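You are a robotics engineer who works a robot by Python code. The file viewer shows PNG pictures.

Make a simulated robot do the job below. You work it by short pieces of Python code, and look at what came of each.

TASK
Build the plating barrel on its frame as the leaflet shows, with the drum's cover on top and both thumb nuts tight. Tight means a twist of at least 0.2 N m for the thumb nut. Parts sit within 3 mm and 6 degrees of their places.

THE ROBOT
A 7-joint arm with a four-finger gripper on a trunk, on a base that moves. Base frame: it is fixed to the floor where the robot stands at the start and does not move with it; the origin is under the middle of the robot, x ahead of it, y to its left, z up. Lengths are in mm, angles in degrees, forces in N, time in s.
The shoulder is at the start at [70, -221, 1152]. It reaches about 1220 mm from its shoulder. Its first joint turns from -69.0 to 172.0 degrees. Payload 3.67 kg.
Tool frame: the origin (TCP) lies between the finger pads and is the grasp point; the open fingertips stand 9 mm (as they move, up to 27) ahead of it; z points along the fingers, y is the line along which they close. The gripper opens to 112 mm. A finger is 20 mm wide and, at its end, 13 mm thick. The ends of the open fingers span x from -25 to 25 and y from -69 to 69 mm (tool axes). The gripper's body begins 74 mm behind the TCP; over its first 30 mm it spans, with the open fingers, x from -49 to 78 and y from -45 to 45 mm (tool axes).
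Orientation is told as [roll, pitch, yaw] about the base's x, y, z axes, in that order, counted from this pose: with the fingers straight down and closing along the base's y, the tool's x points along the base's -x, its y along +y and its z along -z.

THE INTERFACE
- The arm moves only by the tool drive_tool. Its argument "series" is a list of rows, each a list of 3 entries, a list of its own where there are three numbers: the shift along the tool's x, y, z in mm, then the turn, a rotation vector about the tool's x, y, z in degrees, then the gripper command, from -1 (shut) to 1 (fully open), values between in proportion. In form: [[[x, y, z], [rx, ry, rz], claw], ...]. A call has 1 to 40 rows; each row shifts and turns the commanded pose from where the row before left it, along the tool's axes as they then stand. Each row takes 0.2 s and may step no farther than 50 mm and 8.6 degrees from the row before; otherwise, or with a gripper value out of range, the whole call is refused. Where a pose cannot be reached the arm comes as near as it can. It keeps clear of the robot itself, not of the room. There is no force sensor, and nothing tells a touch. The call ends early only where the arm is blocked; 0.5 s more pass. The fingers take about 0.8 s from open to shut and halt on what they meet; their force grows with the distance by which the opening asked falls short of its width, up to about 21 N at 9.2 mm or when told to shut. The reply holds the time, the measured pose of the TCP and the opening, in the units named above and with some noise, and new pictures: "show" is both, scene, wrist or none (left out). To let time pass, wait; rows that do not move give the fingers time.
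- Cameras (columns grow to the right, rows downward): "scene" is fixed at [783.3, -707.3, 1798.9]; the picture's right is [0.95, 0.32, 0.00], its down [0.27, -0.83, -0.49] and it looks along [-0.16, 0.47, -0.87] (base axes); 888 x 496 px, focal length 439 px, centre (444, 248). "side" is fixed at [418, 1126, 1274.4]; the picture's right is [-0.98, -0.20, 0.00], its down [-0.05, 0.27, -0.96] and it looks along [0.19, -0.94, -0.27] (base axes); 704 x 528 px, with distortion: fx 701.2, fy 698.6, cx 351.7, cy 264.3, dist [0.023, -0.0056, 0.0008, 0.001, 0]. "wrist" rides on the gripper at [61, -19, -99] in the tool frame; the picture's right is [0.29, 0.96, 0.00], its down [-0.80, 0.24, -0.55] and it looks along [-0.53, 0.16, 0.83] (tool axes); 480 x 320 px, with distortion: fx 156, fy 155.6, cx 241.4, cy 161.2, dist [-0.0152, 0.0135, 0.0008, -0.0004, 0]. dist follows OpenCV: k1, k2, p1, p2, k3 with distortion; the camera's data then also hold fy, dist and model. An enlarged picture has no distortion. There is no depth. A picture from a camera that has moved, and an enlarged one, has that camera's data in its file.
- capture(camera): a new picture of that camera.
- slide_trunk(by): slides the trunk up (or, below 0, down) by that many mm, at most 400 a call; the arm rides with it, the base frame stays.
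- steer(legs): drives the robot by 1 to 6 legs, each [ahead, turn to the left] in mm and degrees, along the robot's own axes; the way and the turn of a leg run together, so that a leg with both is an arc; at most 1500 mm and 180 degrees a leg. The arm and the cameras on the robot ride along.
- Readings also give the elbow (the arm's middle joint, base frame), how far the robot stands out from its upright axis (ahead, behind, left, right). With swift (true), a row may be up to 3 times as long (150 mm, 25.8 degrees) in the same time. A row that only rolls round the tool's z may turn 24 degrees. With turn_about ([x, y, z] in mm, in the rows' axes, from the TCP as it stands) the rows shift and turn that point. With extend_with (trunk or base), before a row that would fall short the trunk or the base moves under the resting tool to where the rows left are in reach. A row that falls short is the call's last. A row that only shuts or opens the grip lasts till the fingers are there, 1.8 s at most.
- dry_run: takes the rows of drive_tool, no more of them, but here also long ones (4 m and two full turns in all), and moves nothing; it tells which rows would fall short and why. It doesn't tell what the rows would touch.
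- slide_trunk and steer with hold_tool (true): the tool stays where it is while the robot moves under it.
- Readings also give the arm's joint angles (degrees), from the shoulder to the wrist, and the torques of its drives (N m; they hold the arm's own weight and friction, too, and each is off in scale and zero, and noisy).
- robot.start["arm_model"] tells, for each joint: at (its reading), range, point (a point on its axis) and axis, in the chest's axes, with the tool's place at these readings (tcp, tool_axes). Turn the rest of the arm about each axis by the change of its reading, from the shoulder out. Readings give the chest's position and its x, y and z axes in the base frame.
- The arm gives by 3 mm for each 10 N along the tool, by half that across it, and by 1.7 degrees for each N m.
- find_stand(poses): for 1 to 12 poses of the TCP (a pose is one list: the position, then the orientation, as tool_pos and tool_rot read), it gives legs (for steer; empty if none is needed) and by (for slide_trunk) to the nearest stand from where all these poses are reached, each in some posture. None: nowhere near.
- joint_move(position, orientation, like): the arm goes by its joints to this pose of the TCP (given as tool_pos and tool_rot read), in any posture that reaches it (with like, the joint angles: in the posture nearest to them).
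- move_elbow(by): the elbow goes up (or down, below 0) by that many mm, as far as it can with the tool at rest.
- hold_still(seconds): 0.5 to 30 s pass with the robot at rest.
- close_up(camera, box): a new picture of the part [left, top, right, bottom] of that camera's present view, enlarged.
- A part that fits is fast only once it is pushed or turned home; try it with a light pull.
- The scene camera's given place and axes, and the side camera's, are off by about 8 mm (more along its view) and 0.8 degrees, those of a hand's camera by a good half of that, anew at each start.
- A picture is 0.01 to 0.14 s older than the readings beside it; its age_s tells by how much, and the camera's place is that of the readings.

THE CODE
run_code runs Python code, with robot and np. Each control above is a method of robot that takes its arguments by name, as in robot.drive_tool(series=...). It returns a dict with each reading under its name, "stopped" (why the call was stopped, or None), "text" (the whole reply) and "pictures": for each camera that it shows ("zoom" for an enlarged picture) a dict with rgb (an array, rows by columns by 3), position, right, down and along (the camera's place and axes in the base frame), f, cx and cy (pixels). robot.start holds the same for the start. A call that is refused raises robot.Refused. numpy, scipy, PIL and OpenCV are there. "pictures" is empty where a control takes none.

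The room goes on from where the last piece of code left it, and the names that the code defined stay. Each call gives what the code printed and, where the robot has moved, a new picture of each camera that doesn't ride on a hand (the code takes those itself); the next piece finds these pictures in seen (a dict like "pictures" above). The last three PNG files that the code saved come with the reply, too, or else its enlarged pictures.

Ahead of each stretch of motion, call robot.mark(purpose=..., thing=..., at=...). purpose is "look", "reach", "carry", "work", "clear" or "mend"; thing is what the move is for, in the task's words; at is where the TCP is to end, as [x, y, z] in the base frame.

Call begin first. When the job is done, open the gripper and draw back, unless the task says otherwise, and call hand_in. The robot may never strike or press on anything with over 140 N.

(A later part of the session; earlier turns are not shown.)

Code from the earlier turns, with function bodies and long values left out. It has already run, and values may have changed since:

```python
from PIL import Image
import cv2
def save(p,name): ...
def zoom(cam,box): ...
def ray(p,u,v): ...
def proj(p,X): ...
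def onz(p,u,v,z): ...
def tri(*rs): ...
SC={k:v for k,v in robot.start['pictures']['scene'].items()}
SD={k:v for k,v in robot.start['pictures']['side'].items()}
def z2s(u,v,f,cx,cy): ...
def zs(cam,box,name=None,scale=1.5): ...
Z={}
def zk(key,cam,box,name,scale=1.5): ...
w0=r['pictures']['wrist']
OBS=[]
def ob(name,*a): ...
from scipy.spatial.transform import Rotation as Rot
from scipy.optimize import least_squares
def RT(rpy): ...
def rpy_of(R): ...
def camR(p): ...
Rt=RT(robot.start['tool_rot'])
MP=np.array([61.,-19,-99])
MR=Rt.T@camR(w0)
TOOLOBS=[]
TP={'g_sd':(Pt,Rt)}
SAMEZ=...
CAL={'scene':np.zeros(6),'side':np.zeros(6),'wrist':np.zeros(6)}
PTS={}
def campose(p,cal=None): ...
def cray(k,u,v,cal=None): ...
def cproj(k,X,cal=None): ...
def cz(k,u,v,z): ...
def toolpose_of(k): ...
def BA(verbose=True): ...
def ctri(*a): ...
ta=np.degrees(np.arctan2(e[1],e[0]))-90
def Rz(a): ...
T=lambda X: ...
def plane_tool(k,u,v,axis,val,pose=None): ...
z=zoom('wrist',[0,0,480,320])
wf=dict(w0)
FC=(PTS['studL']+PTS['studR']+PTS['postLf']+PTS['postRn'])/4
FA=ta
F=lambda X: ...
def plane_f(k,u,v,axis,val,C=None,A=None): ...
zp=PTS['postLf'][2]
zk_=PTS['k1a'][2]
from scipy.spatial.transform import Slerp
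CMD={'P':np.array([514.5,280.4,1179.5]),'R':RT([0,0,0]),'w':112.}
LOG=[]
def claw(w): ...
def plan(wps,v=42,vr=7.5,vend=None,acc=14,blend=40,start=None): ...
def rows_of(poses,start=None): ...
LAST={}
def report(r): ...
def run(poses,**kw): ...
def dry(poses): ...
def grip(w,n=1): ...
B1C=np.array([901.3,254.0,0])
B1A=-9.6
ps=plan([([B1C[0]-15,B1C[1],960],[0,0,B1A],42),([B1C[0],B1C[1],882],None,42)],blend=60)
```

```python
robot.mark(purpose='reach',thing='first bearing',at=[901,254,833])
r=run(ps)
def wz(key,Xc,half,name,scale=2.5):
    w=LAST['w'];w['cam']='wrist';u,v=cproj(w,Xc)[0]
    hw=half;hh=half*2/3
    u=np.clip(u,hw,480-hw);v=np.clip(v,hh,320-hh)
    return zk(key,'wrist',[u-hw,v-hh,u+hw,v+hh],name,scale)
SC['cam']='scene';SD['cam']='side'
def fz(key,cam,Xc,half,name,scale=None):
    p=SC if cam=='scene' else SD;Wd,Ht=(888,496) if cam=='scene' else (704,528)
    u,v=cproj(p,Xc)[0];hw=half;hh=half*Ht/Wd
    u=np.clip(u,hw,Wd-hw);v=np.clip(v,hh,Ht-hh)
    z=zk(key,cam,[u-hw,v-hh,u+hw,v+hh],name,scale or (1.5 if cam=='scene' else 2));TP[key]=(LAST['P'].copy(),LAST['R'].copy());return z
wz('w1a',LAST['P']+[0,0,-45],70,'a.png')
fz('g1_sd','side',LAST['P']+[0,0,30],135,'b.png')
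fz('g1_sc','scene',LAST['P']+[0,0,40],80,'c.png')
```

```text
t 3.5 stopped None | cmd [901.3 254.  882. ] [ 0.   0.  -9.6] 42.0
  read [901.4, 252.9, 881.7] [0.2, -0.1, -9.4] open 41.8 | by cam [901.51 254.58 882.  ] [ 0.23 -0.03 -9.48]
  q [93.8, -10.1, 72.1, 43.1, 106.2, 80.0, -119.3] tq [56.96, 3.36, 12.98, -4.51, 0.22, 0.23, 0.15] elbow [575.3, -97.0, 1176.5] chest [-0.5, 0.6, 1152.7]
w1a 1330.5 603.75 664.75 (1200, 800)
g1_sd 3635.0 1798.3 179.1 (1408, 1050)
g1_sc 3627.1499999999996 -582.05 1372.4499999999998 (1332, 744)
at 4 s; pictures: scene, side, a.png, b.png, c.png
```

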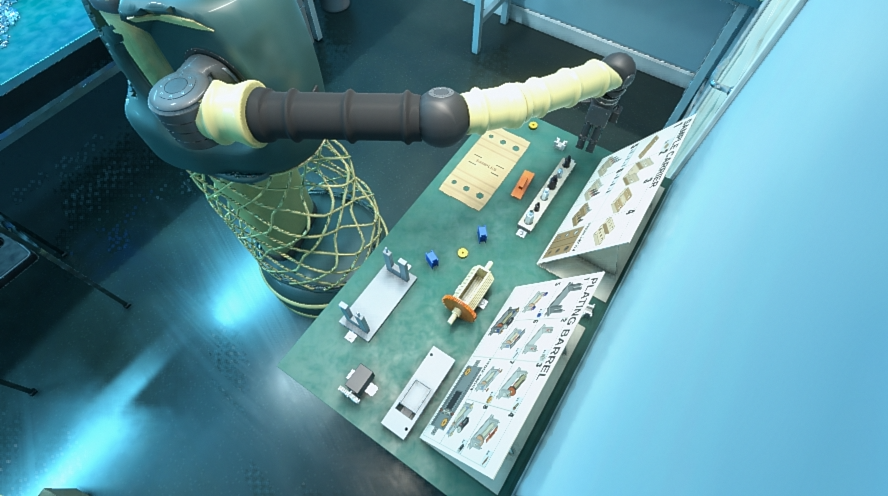

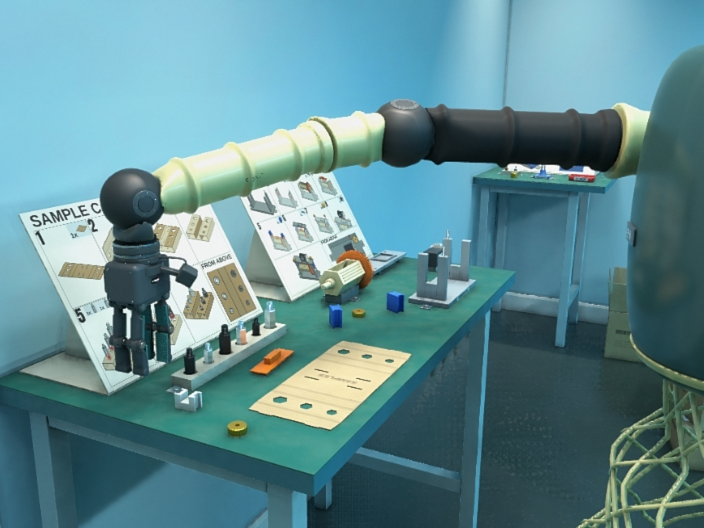

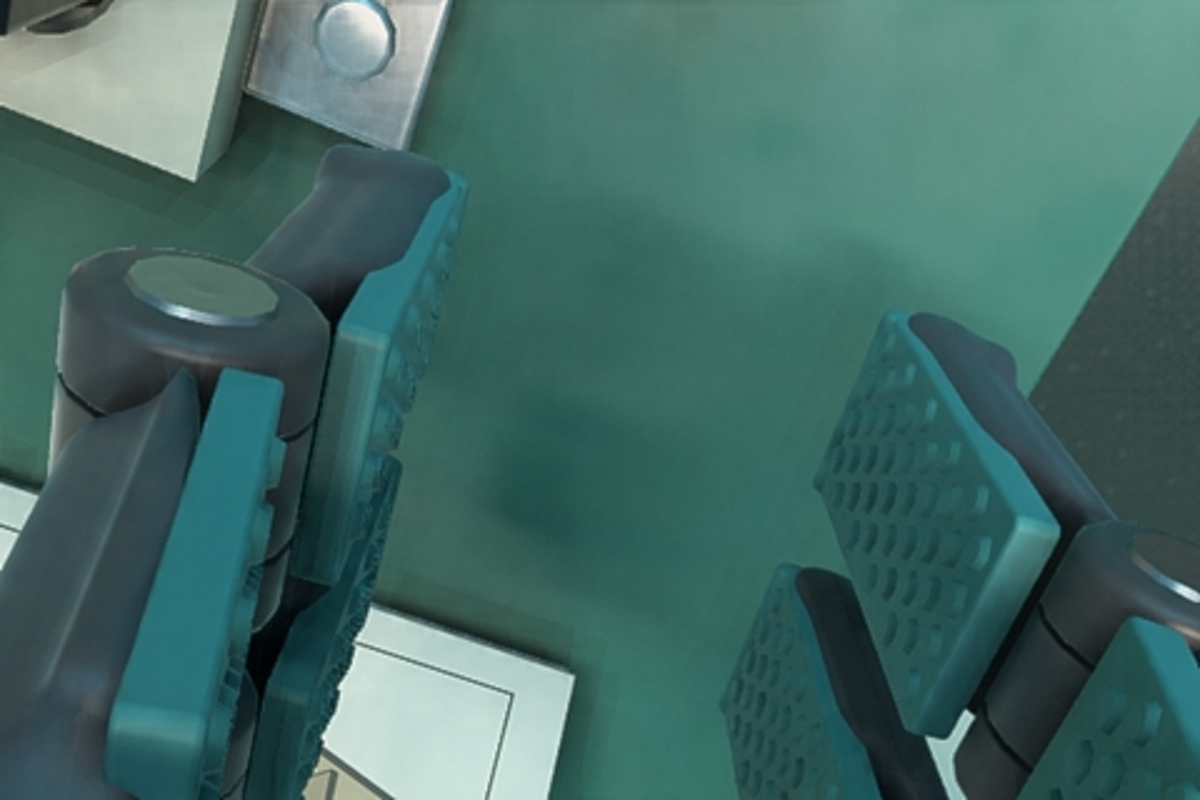

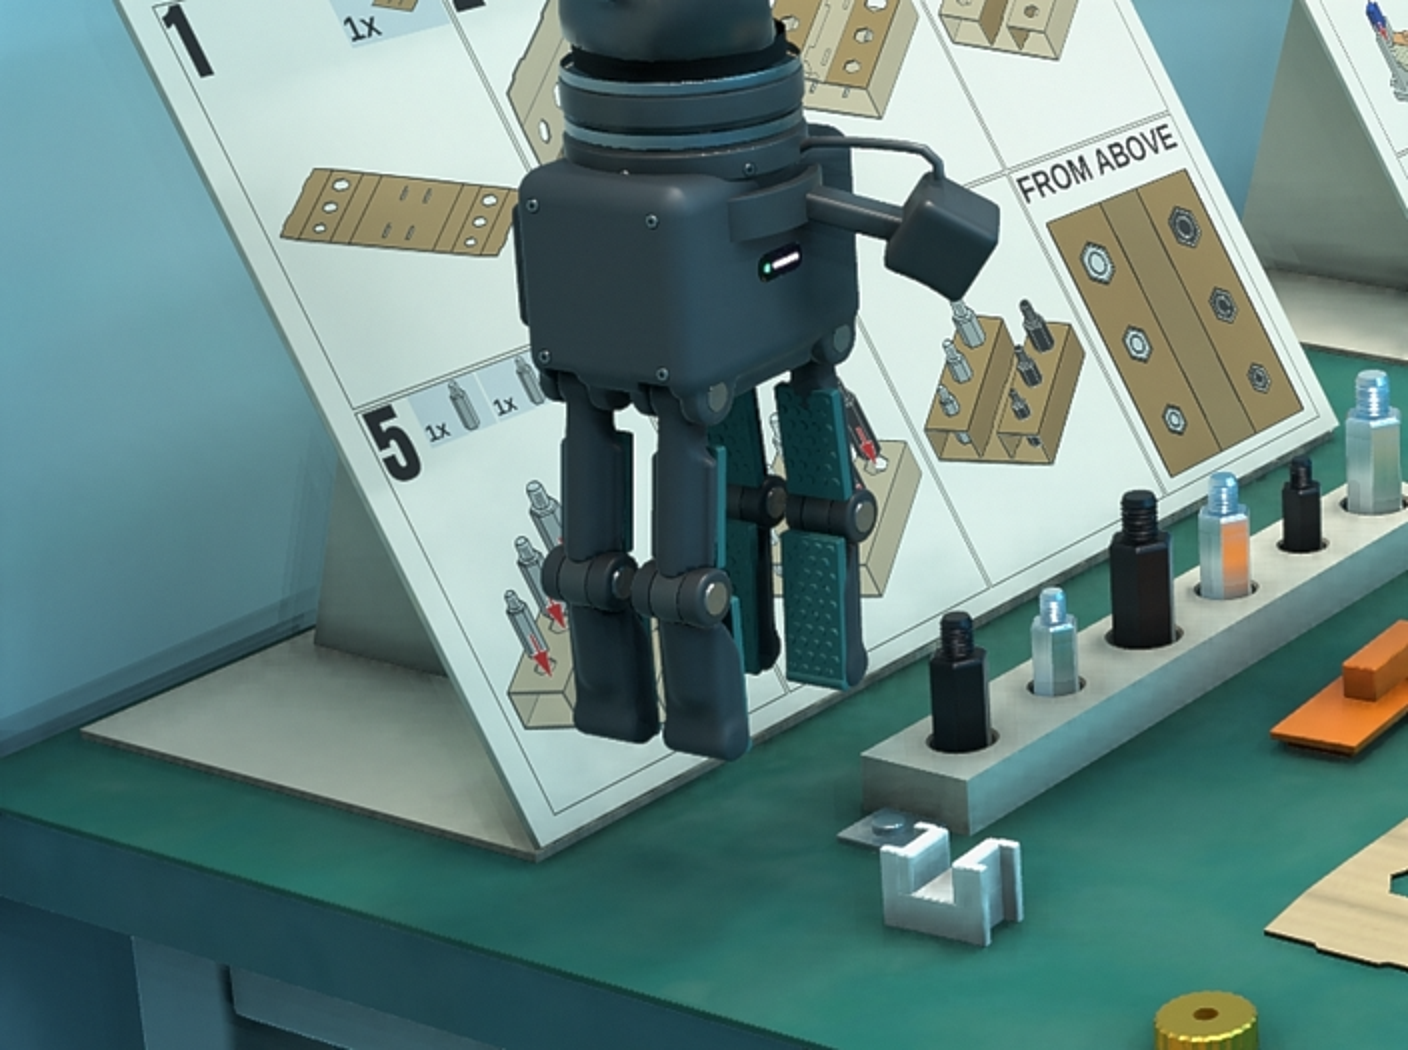

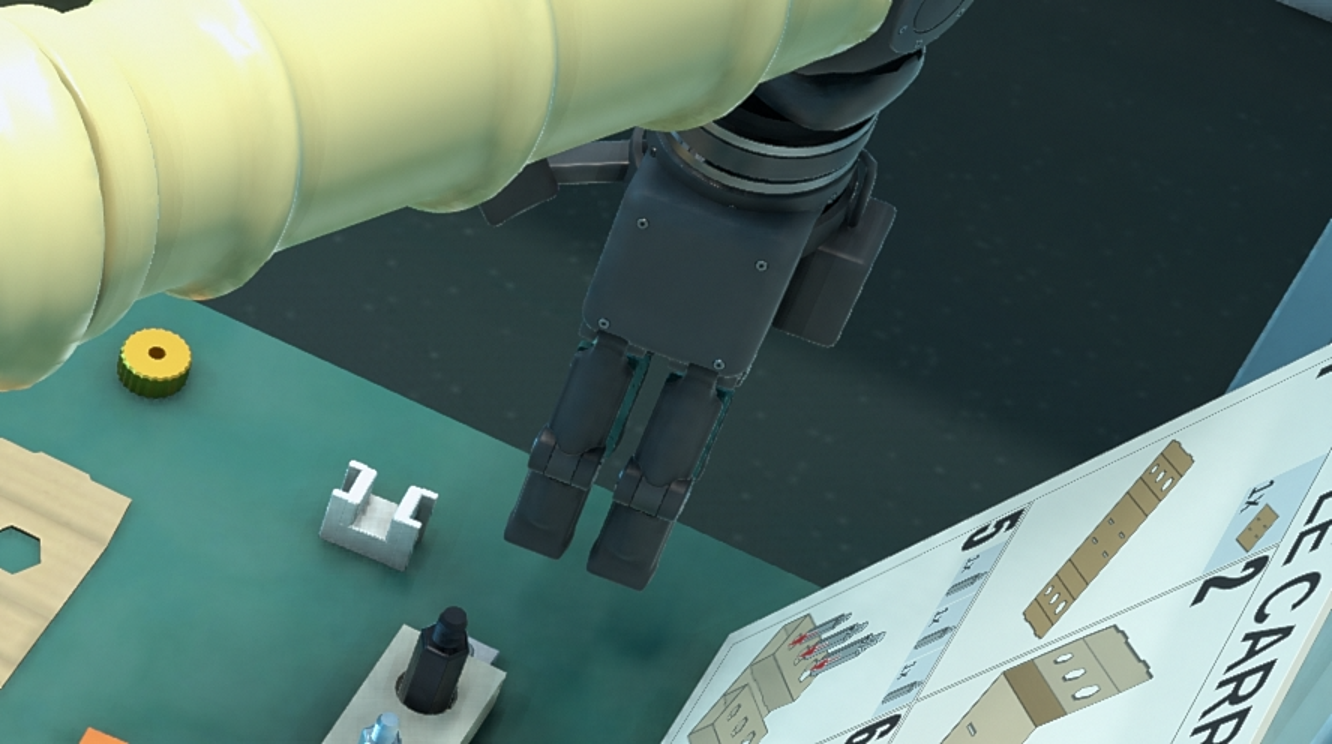

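```python
def diffpic(name='a.png'):
    a=robot.capture(camera='scene')['pictures']['scene']['rgb'].astype(float);b=SC['rgb'].astype(float)
    d=np.abs(cv2.GaussianBlur(a,(3,3),0)-cv2.GaussianBlur(b,(3,3),0)).max(2)
    Image.fromarray(np.clip(d*3,0,255).astype(np.uint8)[80:496,260:720]).resize((920,832)).save(name)
diffpic()
X,e=ctri(('g1_sc',378,505),('g1_sd',950,860));print(X,e)
fz('b1_sd','side',X,50,'b.png');fz('b1_sc','scene',X,45,'c.png')
```

```text
[826.95 265.06 823.51] [1.0967966585371085, 1.0967966585368008]
b1_sd 9790.0 2985.9 -1309.1 (1408, 1050)
b1_sc 6400.799999999999 -1026.0500000000002 1911.25 (1332, 744)
at 4 s; pictures: a.png, b.png, c.png
```

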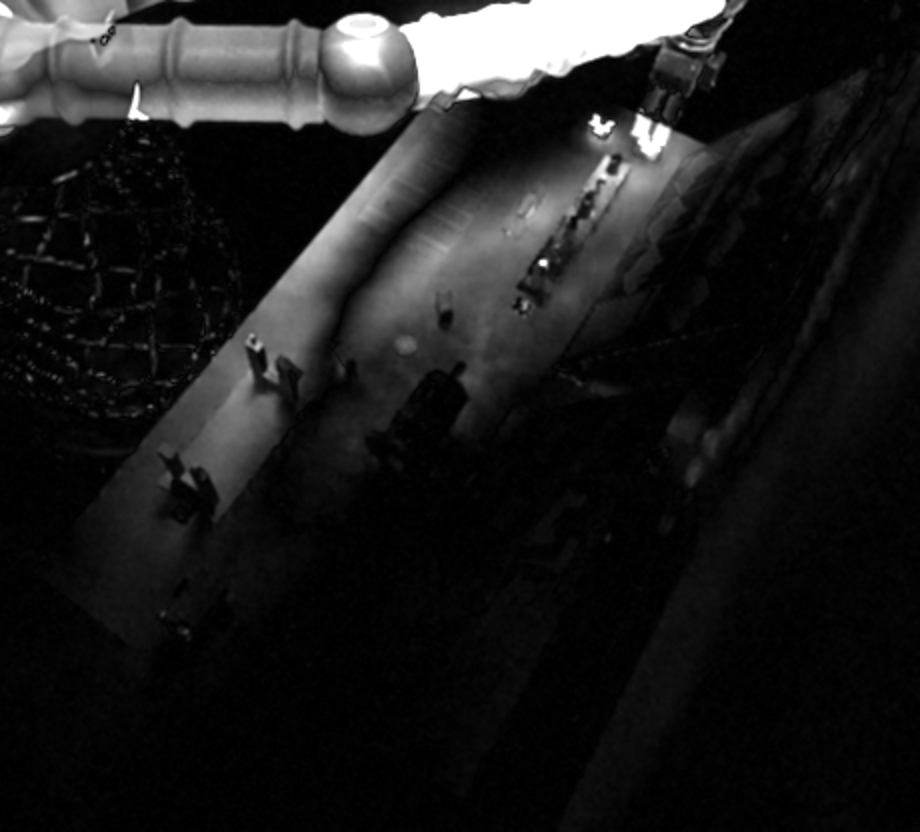

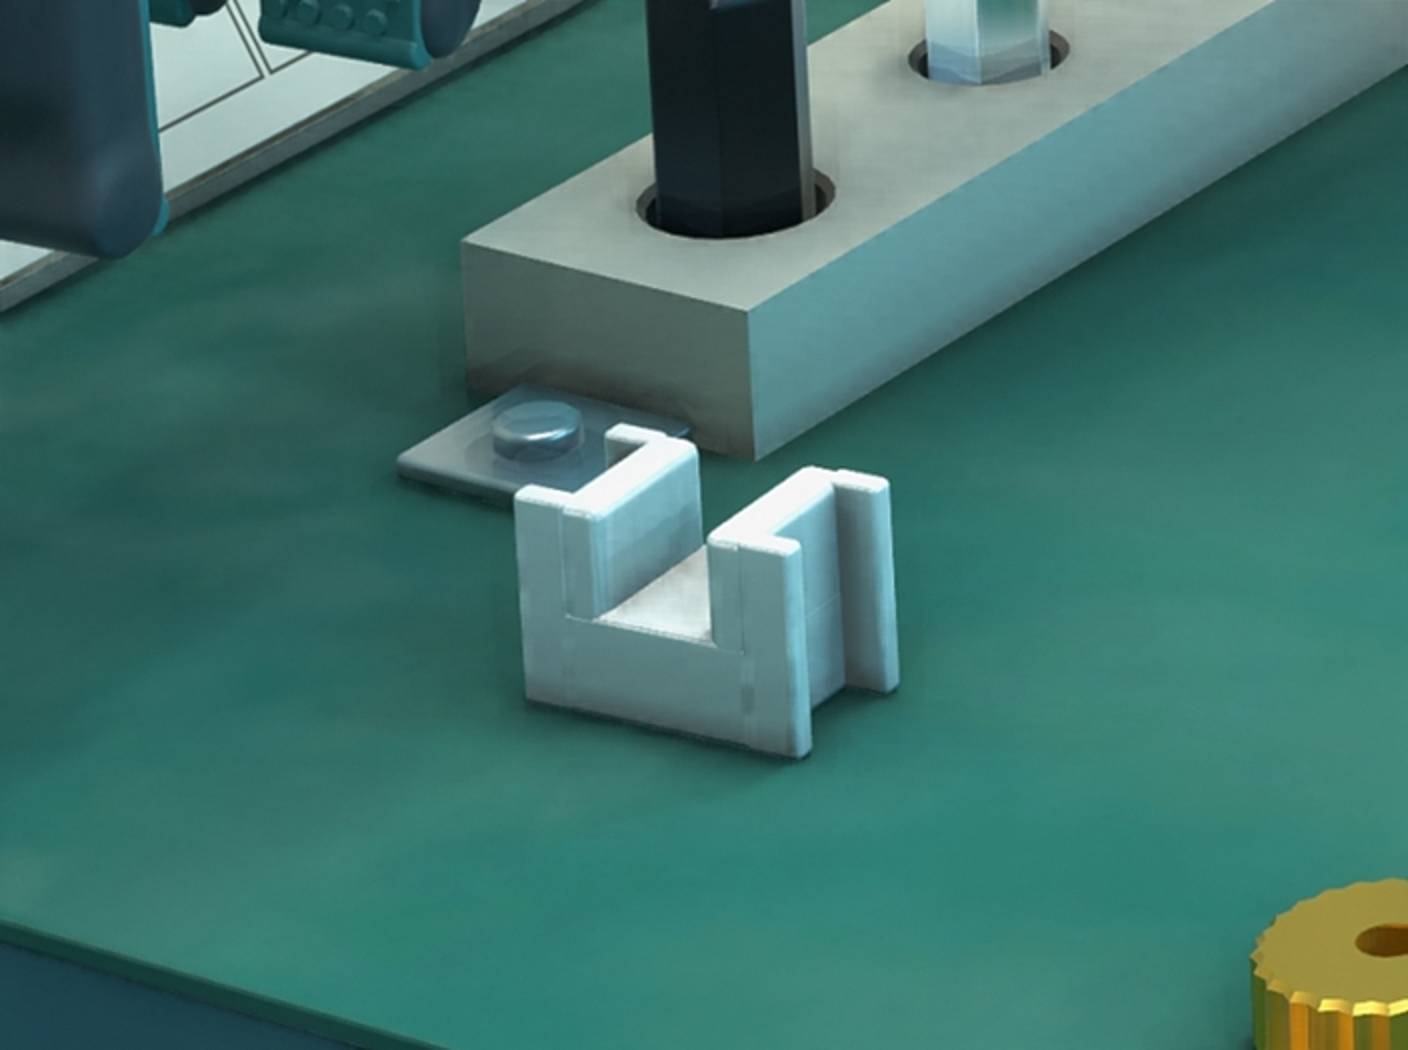

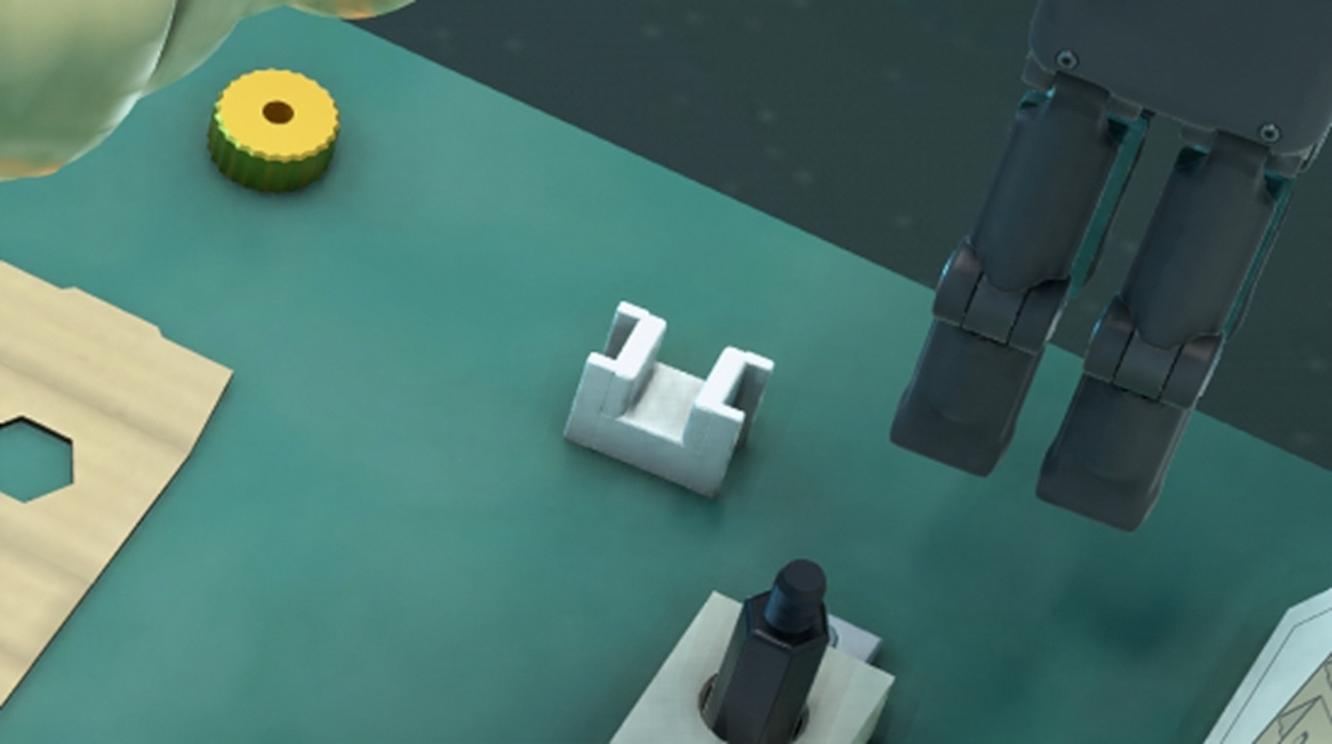

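```python
wz('w1b',[820,270,815],60,'a.png')
wz('w1c',[760,310,815],70,'b.png')
z=zk('w1f','wrist',[0,0,480,320],'c.png',3)
```

```text
w1b 1551.75 294.25 1610.0 (1200, 800)
w1c 1330.75 -364.0 1381.0 (1200, 800)
w1f 466.79999999999995 723.0999999999999 484.90000000000003 (1440, 960)
at 4 s; pictures: a.png, b.png, c.png
```

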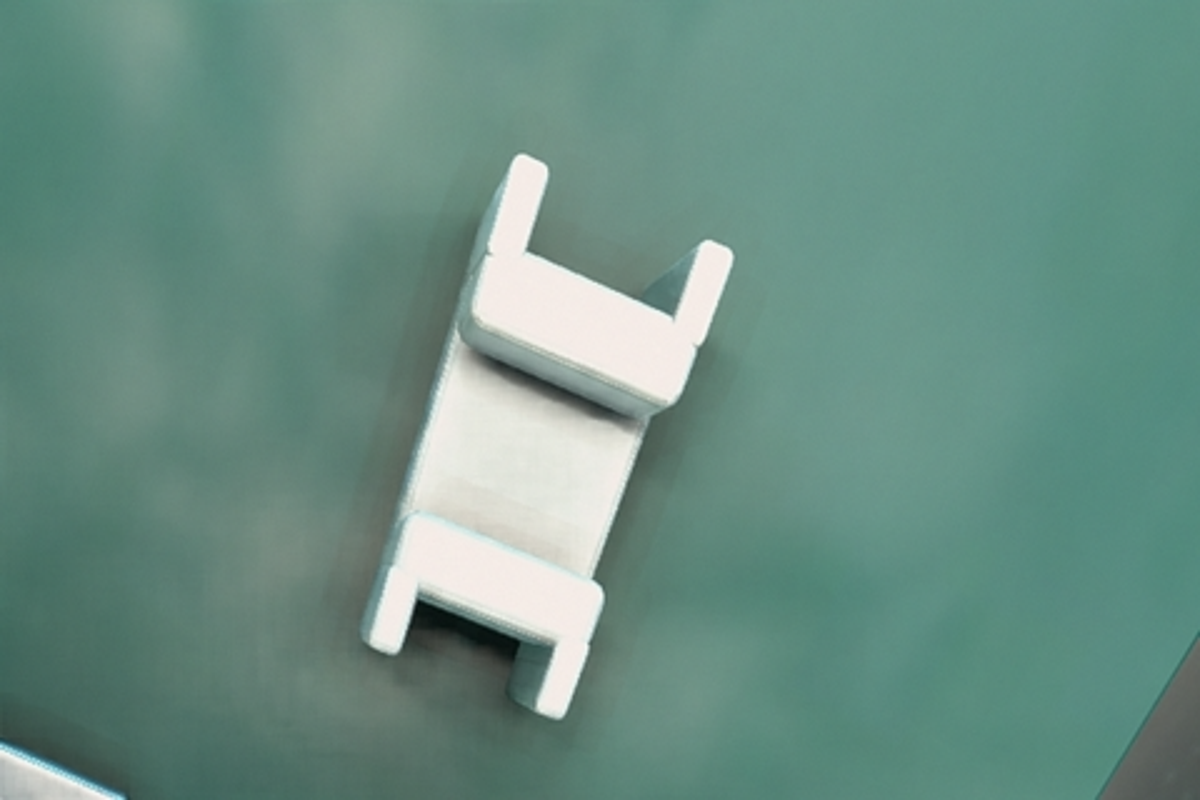

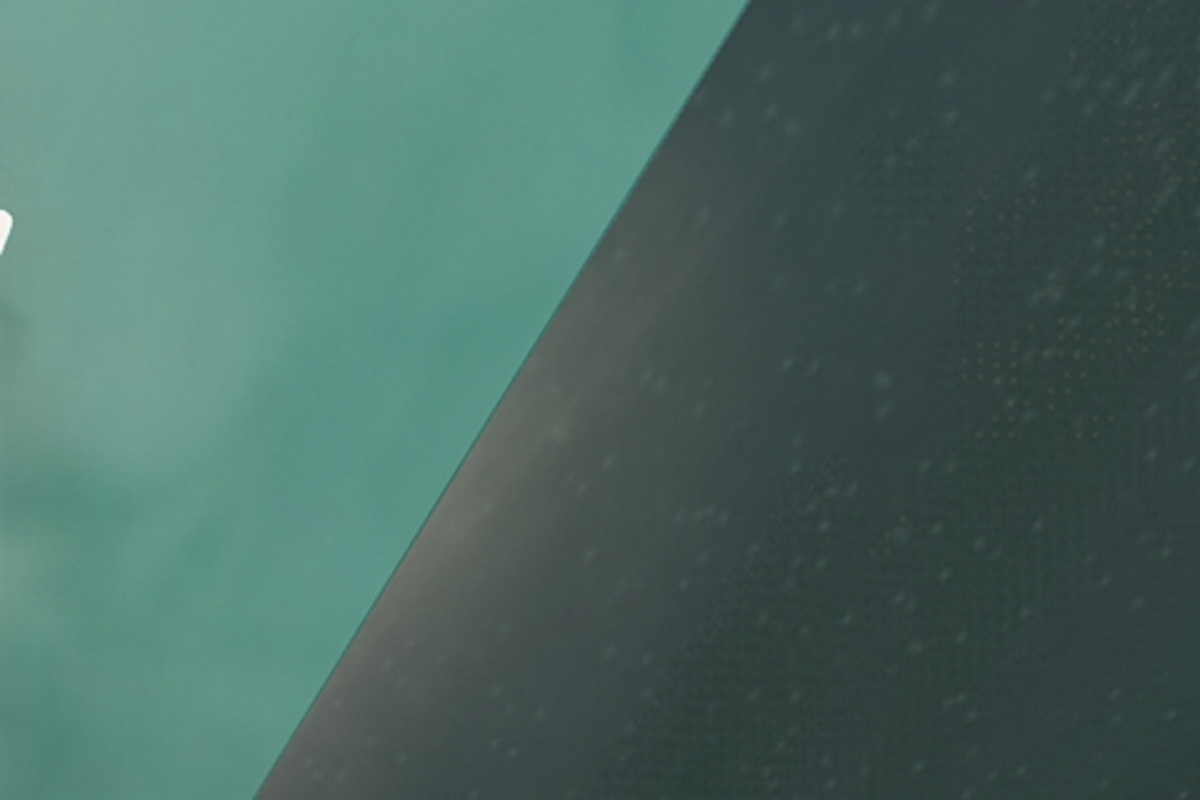

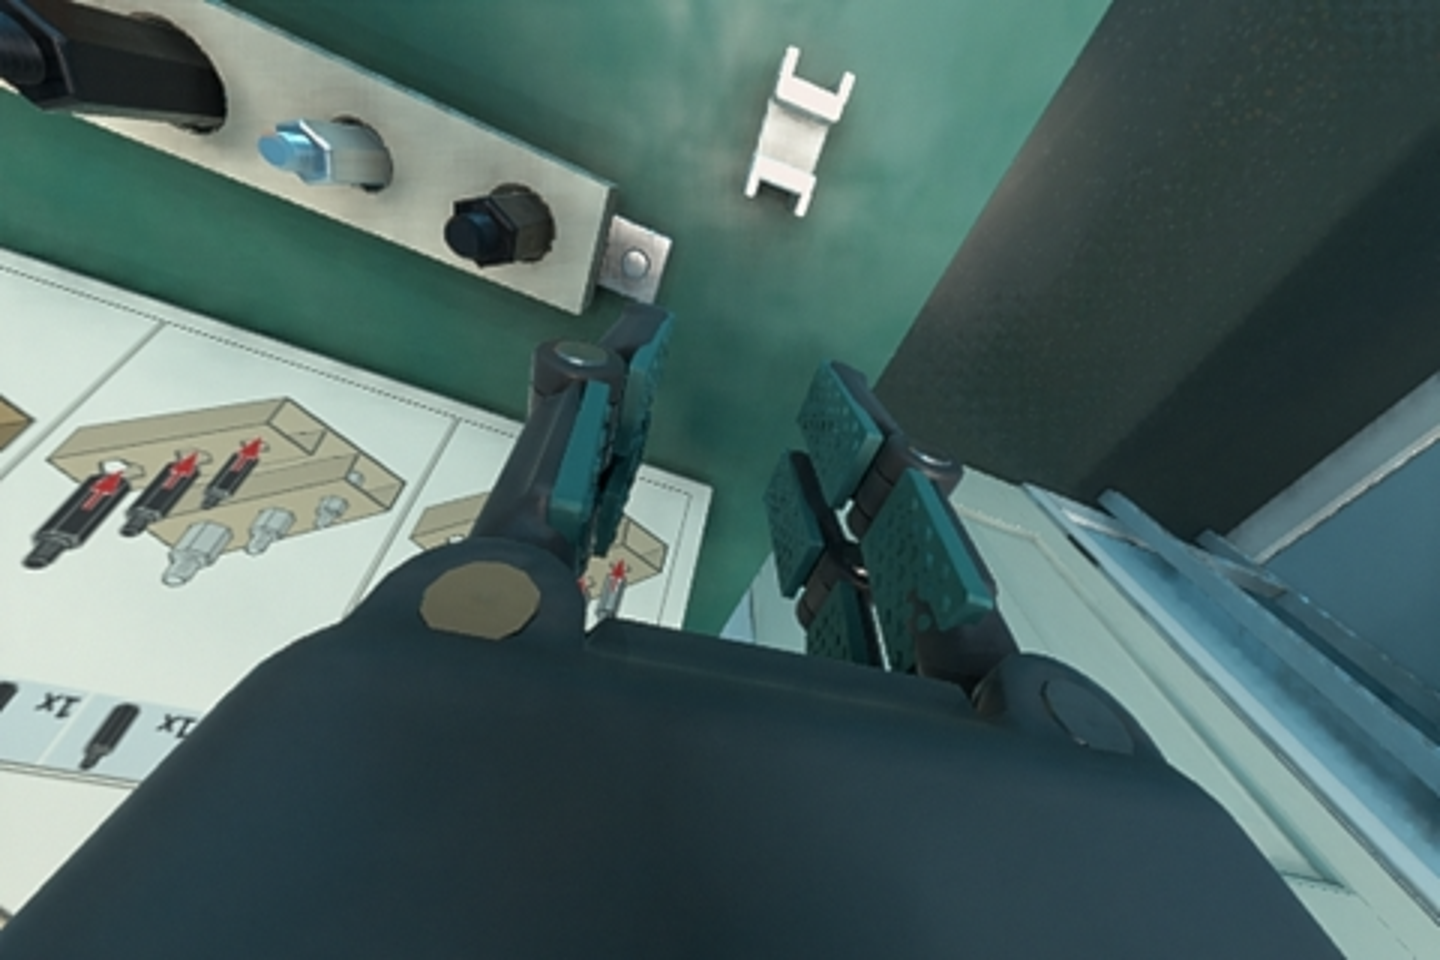

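```python
Pw0=np.array(w0['position'])-Rt@MP
for k in ('g_sd','g2_sd','g_sc'): TP[k]=(Pw0,Rt)
ob('b1_nr',('w1b',533,158),('b1_sd',884,480),('b1_sc',590,356))
ob('b1_nl',('w1b',720,245),('b1_sd',795,543),('b1_sc',622,305))
ob('b1_fr',('w1b',381,651),('b1_sd',609,428),('b1_sc',744,414))
ob('b1_fl',('w1b',550,716),('b1_sd',519,489),('b1_sc',772,363))
OBS[:]=[o for o in OBS if not(o[0] in('rack_n',) and o[1]=='w0b')]
ob('rack_f',('w1a',195,181),('b1_sd',461,242),('b1_sc',894,677))
ob('rack_n',('w1f',611,185),('b1_sd',749,310),('b1_sc',715,591))
ob('rscrew',('w1a',353,40),('b1_sd',537,421),('w0b',480,606))
ob('SCbl',('w1a',575,674),('g1_sd',541,847),('g1_sc',730,634),('w0b',525,750))
SAMEZ+= [('b1_nr','b1_nl'),('b1_nr','b1_fl'),('b1_nr','b1_fr')]
# hand features: kind, signs
GP=dict(sx=19.,sy=39.5,z1=-87.,z2=-129.,px=26.,py=28.5,pz=-76.)
HOBS=[]
def scr(k,ysign,*a):
    for sx,lv,u,v in a: HOBS.append((('s',sx,ysign,lv),k,u,v))
def pin(k,*a):
    for sx,sy,u,v in a: HOBS.append((('p',sx,sy,0),k,u,v))
scr('g2_sd',1,(-1,1,547,472),(1,1,744,475),(-1,2,553,245),(1,2,752,246))
scr('g_sd',1,(-1,1,534,63),(1,1,871,67))
scr('g1_sd',1,(-1,1,544,356),(1,1,662,374),(-1,2,531,205),(1,2,652,221))
pin('g1_sd',(1,1,714,398),(1,-1,839,341))
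scr('g1_sc',-1,(1,1,603,324),(-1,1,718,364),(1,2,642,223),(-1,2,761,265))
scr('b1_sc',-1,(1,1,1066,60),(-1,1,1269,132))
pin('w1f',(1,-1,480,600),(1,1,1087,715))
def hp(f,g):
    t,a,b,l=f
    return np.array([a*g[0],b*g[1],g[1+l]]) if t=='s' else np.array([a*g[4],b*g[5],g[6]])
G=np.array(list(GP.values()));TOFF=np.zeros(6)
def truetool(P,R,t=None):
    t=TOFF if t is None else t
    return P+R@t[:3],R@Rot.from_rotvec(np.radians(t[3:])).as_matrix()
from scipy.sparse import lil_matrix
def BA(verbose=False):
    global G,TOFF
    names=list(dict.fromkeys(o[0] for o in OBS));idx={n:i for i,n in enumerate(names)}
    X0=[]
    for n in names:
        rs=[cray(k,u,v) for nn,k,u,v in OBS if nn==n]
        X0.append(PTS[n] if n in PTS else (tri(*rs)[0] if len(rs)>1 else rs[0][0]+rs[0][1]*(800-rs[0][0][2])/rs[0][1][2]))
    x0=np.concatenate([CAL['scene'],CAL['side'],CAL['wrist'],G,TOFF,np.ravel(X0)]);N=31
    keys=list(set([o[1] for o in OBS]+[o[1] for o in TOOLOBS]+[o[1] for o in HOBS]))
    base={k:(np.array(Z[k]['position'],float),camR(Z[k])) for k in keys}
    tp={k:toolpose_of(k) for k in set([o[1] for o in TOOLOBS]+[o[1] for o in HOBS])}
    def res(x,det=False):
        cal={'scene':x[:6],'side':x[6:12],'wrist':x[12:18]};X=x[N:].reshape(-1,3);r=[];D=[]
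        cr={c:Rot.from_rotvec(np.radians(cal[c][3:])).as_matrix() for c in cal}
        ps={k:(base[k][0]+base[k][1]@cal[Z[k]['cam']][:3],base[k][1]@cr[Z[k]['cam']]) for k in keys}
        tt={k:truetool(*tp[k],x[25:31]) for k in tp}
        def e(k,P,u,v):
            o,R=ps[k];Y=(P-o)@R;p=Z[k]
            return np.array([Y[0]-Y[2]*(u-p['cx'])/p['f'],Y[1]-Y[2]*(v-p['cy'])/p['f']])*Y[2]/np.linalg.norm(Y),np.linalg.norm(Y)*(Y[2]/np.linalg.norm(Y))**2/p['f']
        for n,k,u,v in OBS:
            d,px=e(k,X[idx[n]],u,v);r+=list(d/np.hypot(.25,1.2*px));D.append((n,k,d))
        for p,k,u,v,s in TOOLOBS:
            P,R=tt[k];d,px=e(k,P+R@p,u,v);r+=list(d/s);D.append((str(p),k,d))
        for f,k,u,v in HOBS:
            P,R=tt[k];d,px=e(k,P+R@hp(f,x[18:25]),u,v);r+=list(d/np.hypot(.15,1.0*px));D.append((str(f),k,d))
        for a,b in SAMEZ: r.append((X[idx[a],2]-X[idx[b],2])/0.25)
        r+=list(x[:3]/[6,6,10])+list(x[3:6]/0.6)+list(x[6:9]/[6,6,10])+list(x[9:12]/.6)+list(x[12:15]/3)+list(x[15:18]/.35)+list(x[25:28]/1.)+list(x[28:31]/.2)
        return D if det else np.array(r)
    s=least_squares(res,x0,loss='soft_l1',f_scale=2,x_scale='jac')
    x=s.x;CAL['scene']=x[:6];CAL['side']=x[6:12];CAL['wrist']=x[12:18];G=x[18:25];TOFF=x[25:31]
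    for n in names: PTS[n]=x[N:].reshape(-1,3)[idx[n]]
    cov=np.linalg.inv(s.jac.T@s.jac);sd=np.sqrt(np.diag(cov))
    print(CAL,'G',G,'TOFF',TOFF,'cost',s.cost,'sd',sd[:N])
    for n in names:
        if verbose is True or (verbose and n in verbose): print(n,PTS[n],sd[N+3*idx[n]:N+3+3*idx[n]])
    for n,k,d in res(x,True):
        if np.linalg.norm(d)>0.6: print('  res',n,k,d)
BA(['studL','studR','postLf','postRn','tab_nl','nut2','b1_nr','b1_nl','b1_fr','b1_fl'])
```

```text
{'scene': array([  4.46,  -4.62, -23.08,  -0.68,  -0.11,  -0.3 ]), 'side': array([-1.06, -1.49, -8.83,  0.28,  0.08, -0.64]), 'wrist': array([-0.55,  4.42, -0.91,  0.29,  0.22, -0.03])} G [  19.07   41.15  -87.39 -129.48   25.52   28.46  -77.15] TOFF [ 0.25 -0.2   0.57 -0.04 -0.06 -0.08] cost 43.60113045617763 sd [2.22 2.04 1.65 0.08 0.1  0.09 1.73 1.27 1.39 0.04 0.08 0.04 0.96 1.   1.04 0.05 0.04 0.09 0.07 0.41 0.4  0.4  0.33 0.22 0.43 0.95 0.94 0.99 0.11 0.1  0.14]
studL [ 505.06 -289.41  927.36] [1.19 1.39 1.2 ]
studR [ 507.55 -456.05  927.38] [1.35 1.41 1.21]
postLf [ 548.45 -301.5   907.45] [1.2  1.34 1.2 ]
postRn [ 464.16 -444.69  907.4 ] [1.34 1.45 1.21]
nut2 [734.95 319.11 810.76] [1.02 1.05 1.12]
tab_nl [607.6  396.71 799.03] [1.06 1.13 1.17]
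b1_nr [811.73 260.46 823.78] [0.99 1.   1.09]
b1_nl [814.86 276.14 823.82] [0.99 1.   1.1 ]
b1_fr [844.94 254.58 823.76] [0.99 0.99 1.1 ]
b1_fl [847.82 270.26 823.75] [1.   0.99 1.1 ]
  res cov_fl w0b [-0.4  -0.57]
  res k1b w0a [0.32 0.58]
  res rack_n w1f [-0.41  0.44]
  res rscrew w0b [-0.14  1.03]
  res SCbl w0b [0.54 0.43]
  res [ -5. -56.   9.] w0b [ 0.59 -0.14]
  res [ 25. -56.   9.] g_sd [-0.66 -0.21]
  res [-15.  62.   9.] g_sd [-0.05 -1.01]
  res [15. 62.  9.] g_sd [-0.33 -0.97]
at 4 s; pictures: none, as the robot has not moved
```

```python
def tool_now(): return truetool(LAST['P'],LAST['R'])
def ptool(k,u,v,axis,val): return plane_tool(k,u,v,axis,val,truetool(*toolpose_of(k)))
print('tip',ptool('g1_sd',848,686,0,25),ptool('g1_sd',786,677,0,5),ptool('w1a',893,313,0,25),ptool('w1a',468,182,0,25),'knuckles',ptool('g1_sd',716,600,0,25.5),ptool('g1_sd',863,520,0,25.5))
Q=np.array([PTS[n] for n in ('b1_nr','b1_nl','b1_fr','b1_fl')]);B1C=Q.mean(0);e=Q[2]+Q[3]-Q[0]-Q[1];B1A=np.degrees(np.arctan2(e[1],e[0]));print(B1C,B1A)
def cmd_for(P,R):
    """command that brings the true tool to P,R, using the present command-to-true offset"""
    Pn,Rn=tool_now()
    return np.array(P,float)-(Pn-CMD['P']),(CMD['R']@Rn.T)@(R if np.ndim(R)==2 else RT(R))
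p,R_=cmd_for([B1C[0],B1C[1],835],[0,0,B1A])
ps=plan([([p[0]+8,p[1]-1.4,858],R_,36),(p,R_,34,15)],blend=20)
robot.mark(purpose='reach',thing='first bearing',at=p.round().tolist())
r=run(ps)
wz('w2a',LAST['P']+[0,0,-15],50,'a.png')
fz('g2b_sd','side',LAST['P']+[0,0,30],110,'b.png')
```

```text
tip [ 25.   -23.29  26.04] [  5.   -21.57  25.85] [25.   21.07 24.31] [ 25.   -21.47  24.41] knuckles [ 25.5   33.49 -21.56] [ 25.5  -34.23 -21.13]
[829.84 265.36 823.77] -10.071841638093831
t 5.5 stopped None | cmd [829.91 264.93 835.57] [ -0.27   0.08 -10.28] 34.0
  read [831.0, 264.4, 833.8] [-0.2, 0.3, -10.6] open 33.8 | by cam [829.52 266.11 835.89] [ -0.14   0.34 -10.53]
  q [95.5, -6.6, 68.3, 58.7, 107.0, 74.5, -107.7] tq [54.89, 2.99, 16.2, -5.09, 0.26, 0.22, 0.03] elbow [583.3, -127.5, 1175.7] chest [-0.3, -0.8, 1140.7]
w2a 1853.75 593.0 600.5 (1200, 800)
g2b_sd 4449.6 1753.5 -117.7 (1408, 1050)
at 6 s; pictures: scene, side, a.png, b.png
```

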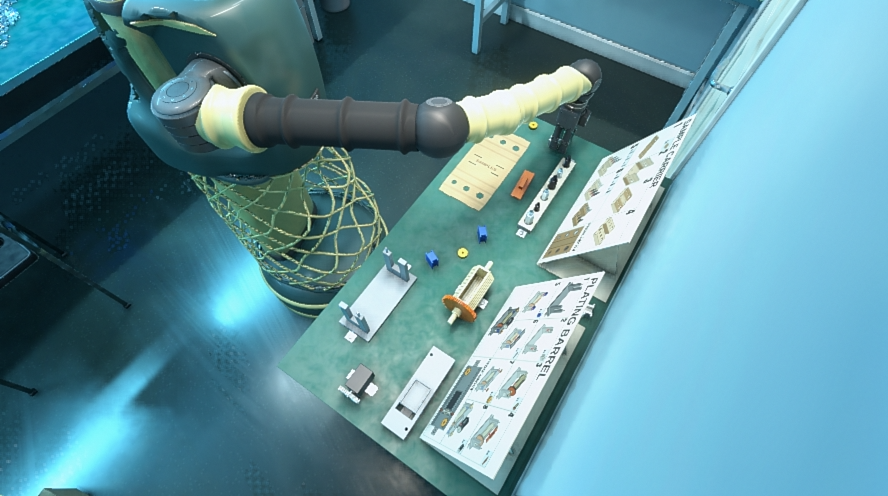

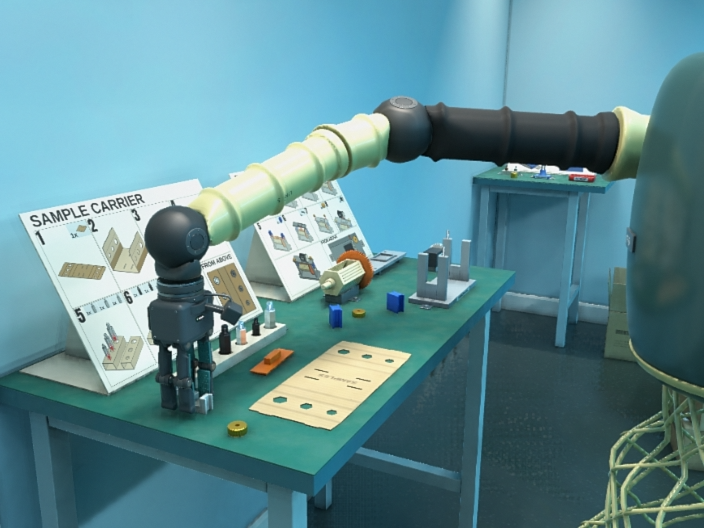

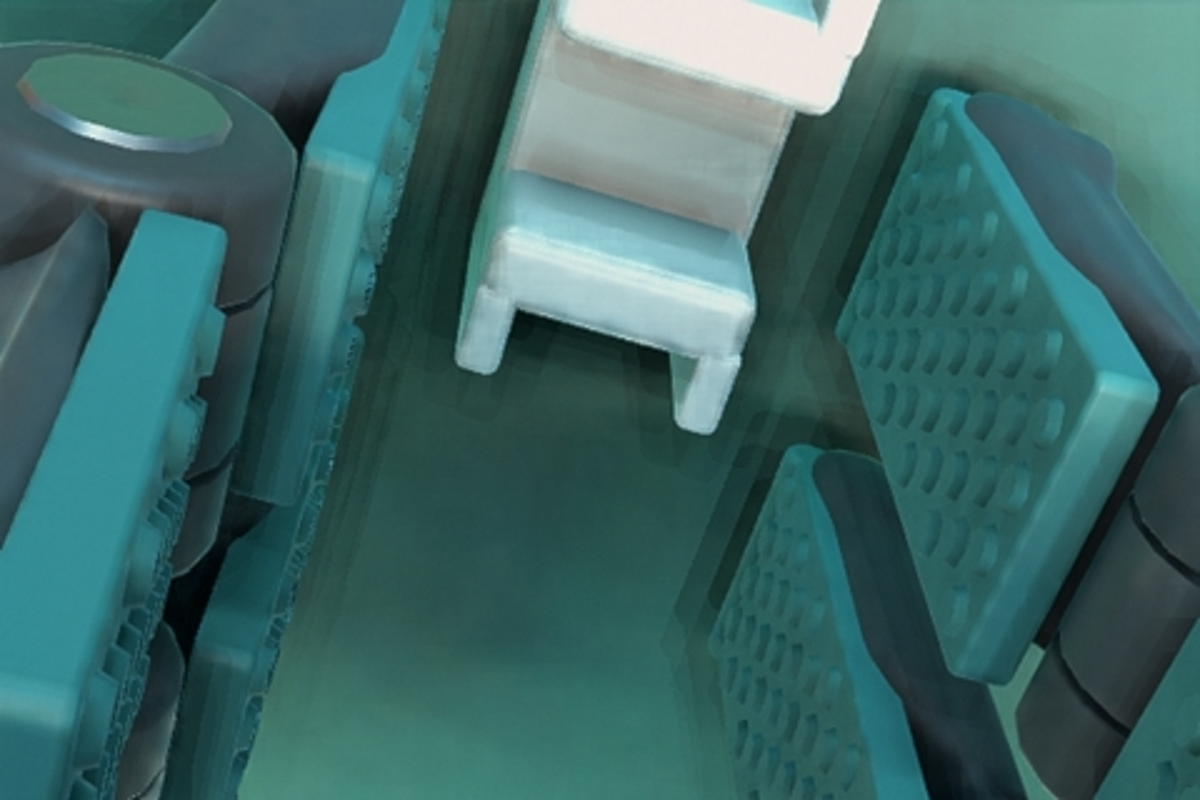

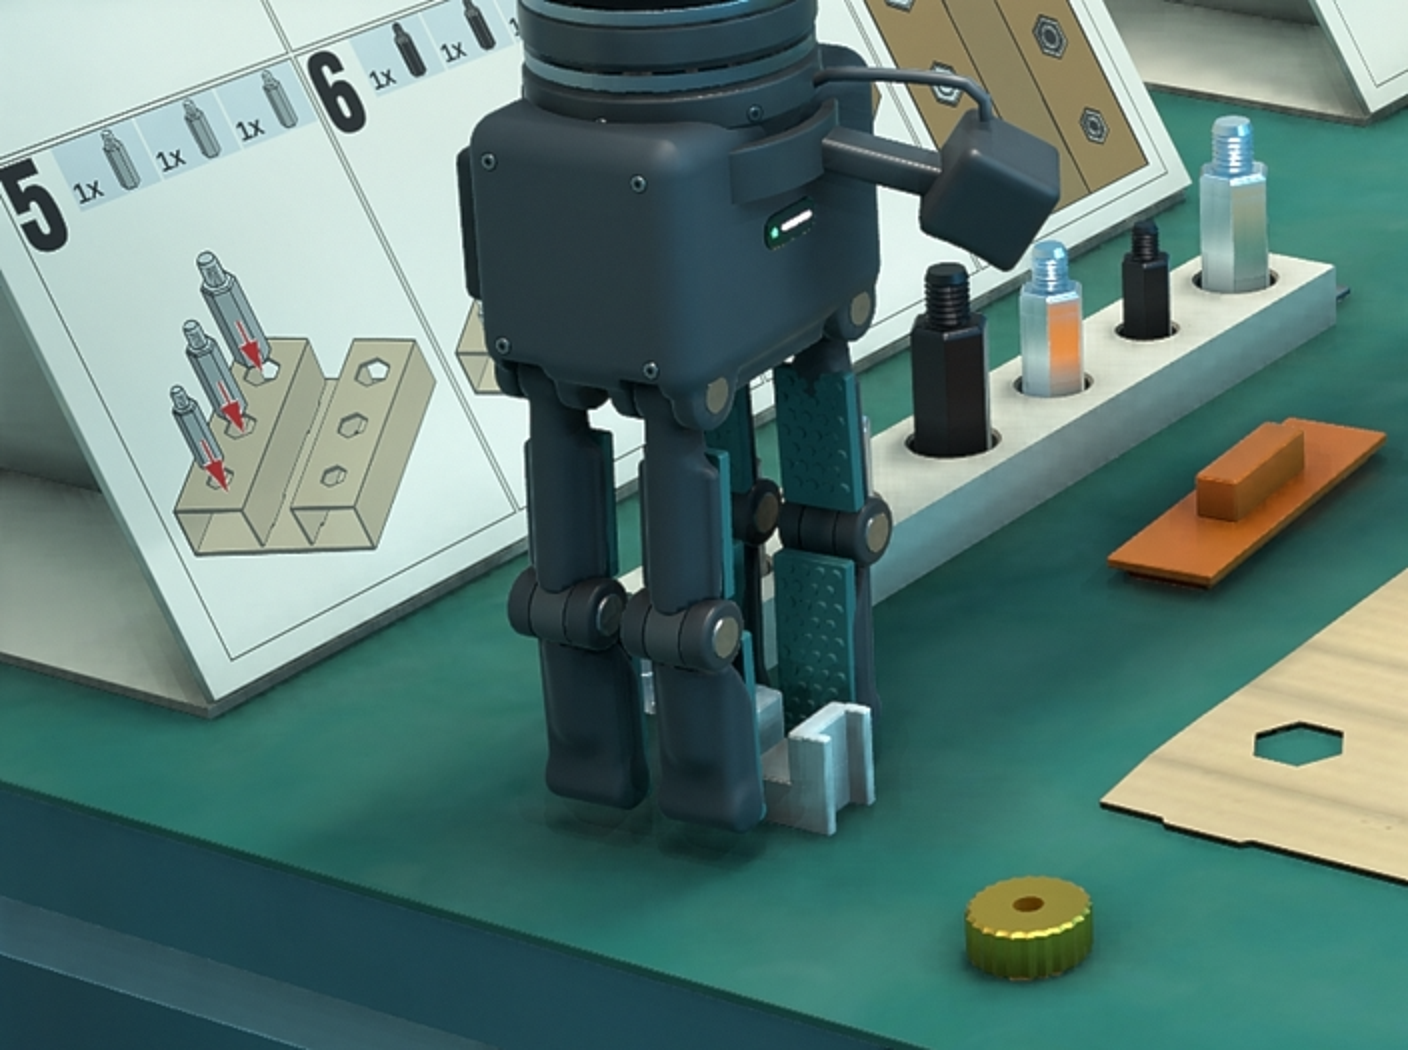

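```python
scr('g2b_sd',1,(-1,1,502,345),(1,1,650,370),(-1,2,488,160),(1,2,638,183));pin('g2b_sd',(1,1,716,396),(1,-1,860,309))
wz('w2b',[812,268,815],50,'a.png')
print([cz('w2a',u,v,823.8) for u,v in [(473,372),(693,432)]])
print([cz('g2b_sd',u,v,823.8) for u,v in [(829,738),(869,708)]])
print(robot.capture(camera='wrist')['pictures']['wrist']['position'],LAST['w']['position'])
```

```text
w2b 1847.25 533.5 862.0 (1200, 800)
[array([826.3, 256.6, 823.8]), array([829.2 , 272.17, 823.8 ])]
[array([796.46, 278.97, 823.8 ]), array([793.54, 262.79, 823.8 ])]
[766.7 258.7 935.3] [766.7 258.7 935.3]
at 6 s; pictures: a.png
```

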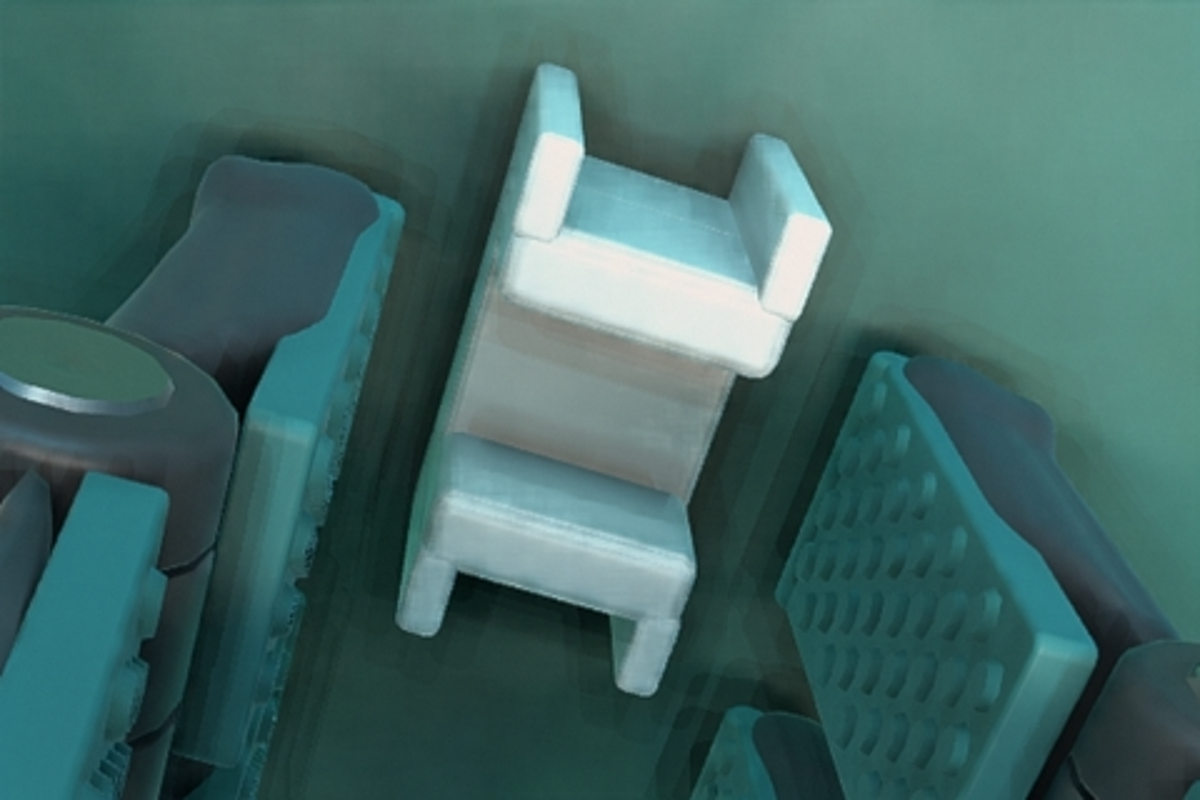

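```python
Q=np.array([cz('w2b',u,v,823.8) for u,v in [(561,137),(812,221),(415,633),(633,694)]]);B1C=Q.mean(0);e=Q[2]+Q[3]-Q[0]-Q[1];B1A=np.degrees(np.arctan2(e[1],e[0]));print(Q,B1C,B1A)
p,R_=cmd_for([B1C[0],B1C[1],835],[0,0,B1A])
robot.mark(purpose='reach',thing='first bearing',at=p.round().tolist())
r=run(plan([(p,R_,30,15)]))
wz('w3a',LAST['P']+[0,0,-15],50,'a.png')
```

```text
[[793.04 262.76 823.8 ]
 [796.14 278.4  823.8 ]
 [826.19 256.66 823.8 ]
 [829.2  272.16 823.8 ]] [811.14 267.5  823.8 ] -10.550345424681867
t 6.5 stopped None | cmd [811.82 266.47 835.25] [ -0.17  -0.2  -10.38] 30.0
  read [811.9, 266.4, 834.0] [0.0, -0.2, -10.4] open 30.0 | by cam [811.72 267.98 835.67] [  0.12  -0.03 -10.49]
  q [96.3, -5.5, 68.1, 62.9, 106.3, 73.2, -104.7] tq [53.34, 3.59, 17.09, -5.1, 0.43, 0.34, -0.1] elbow [584.4, -138.2, 1187.0] chest [-0.2, -0.7, 1140.7]
w3a 1853.75 593.0 600.5 (1200, 800)
at 7 s; pictures: scene, side, a.png
```

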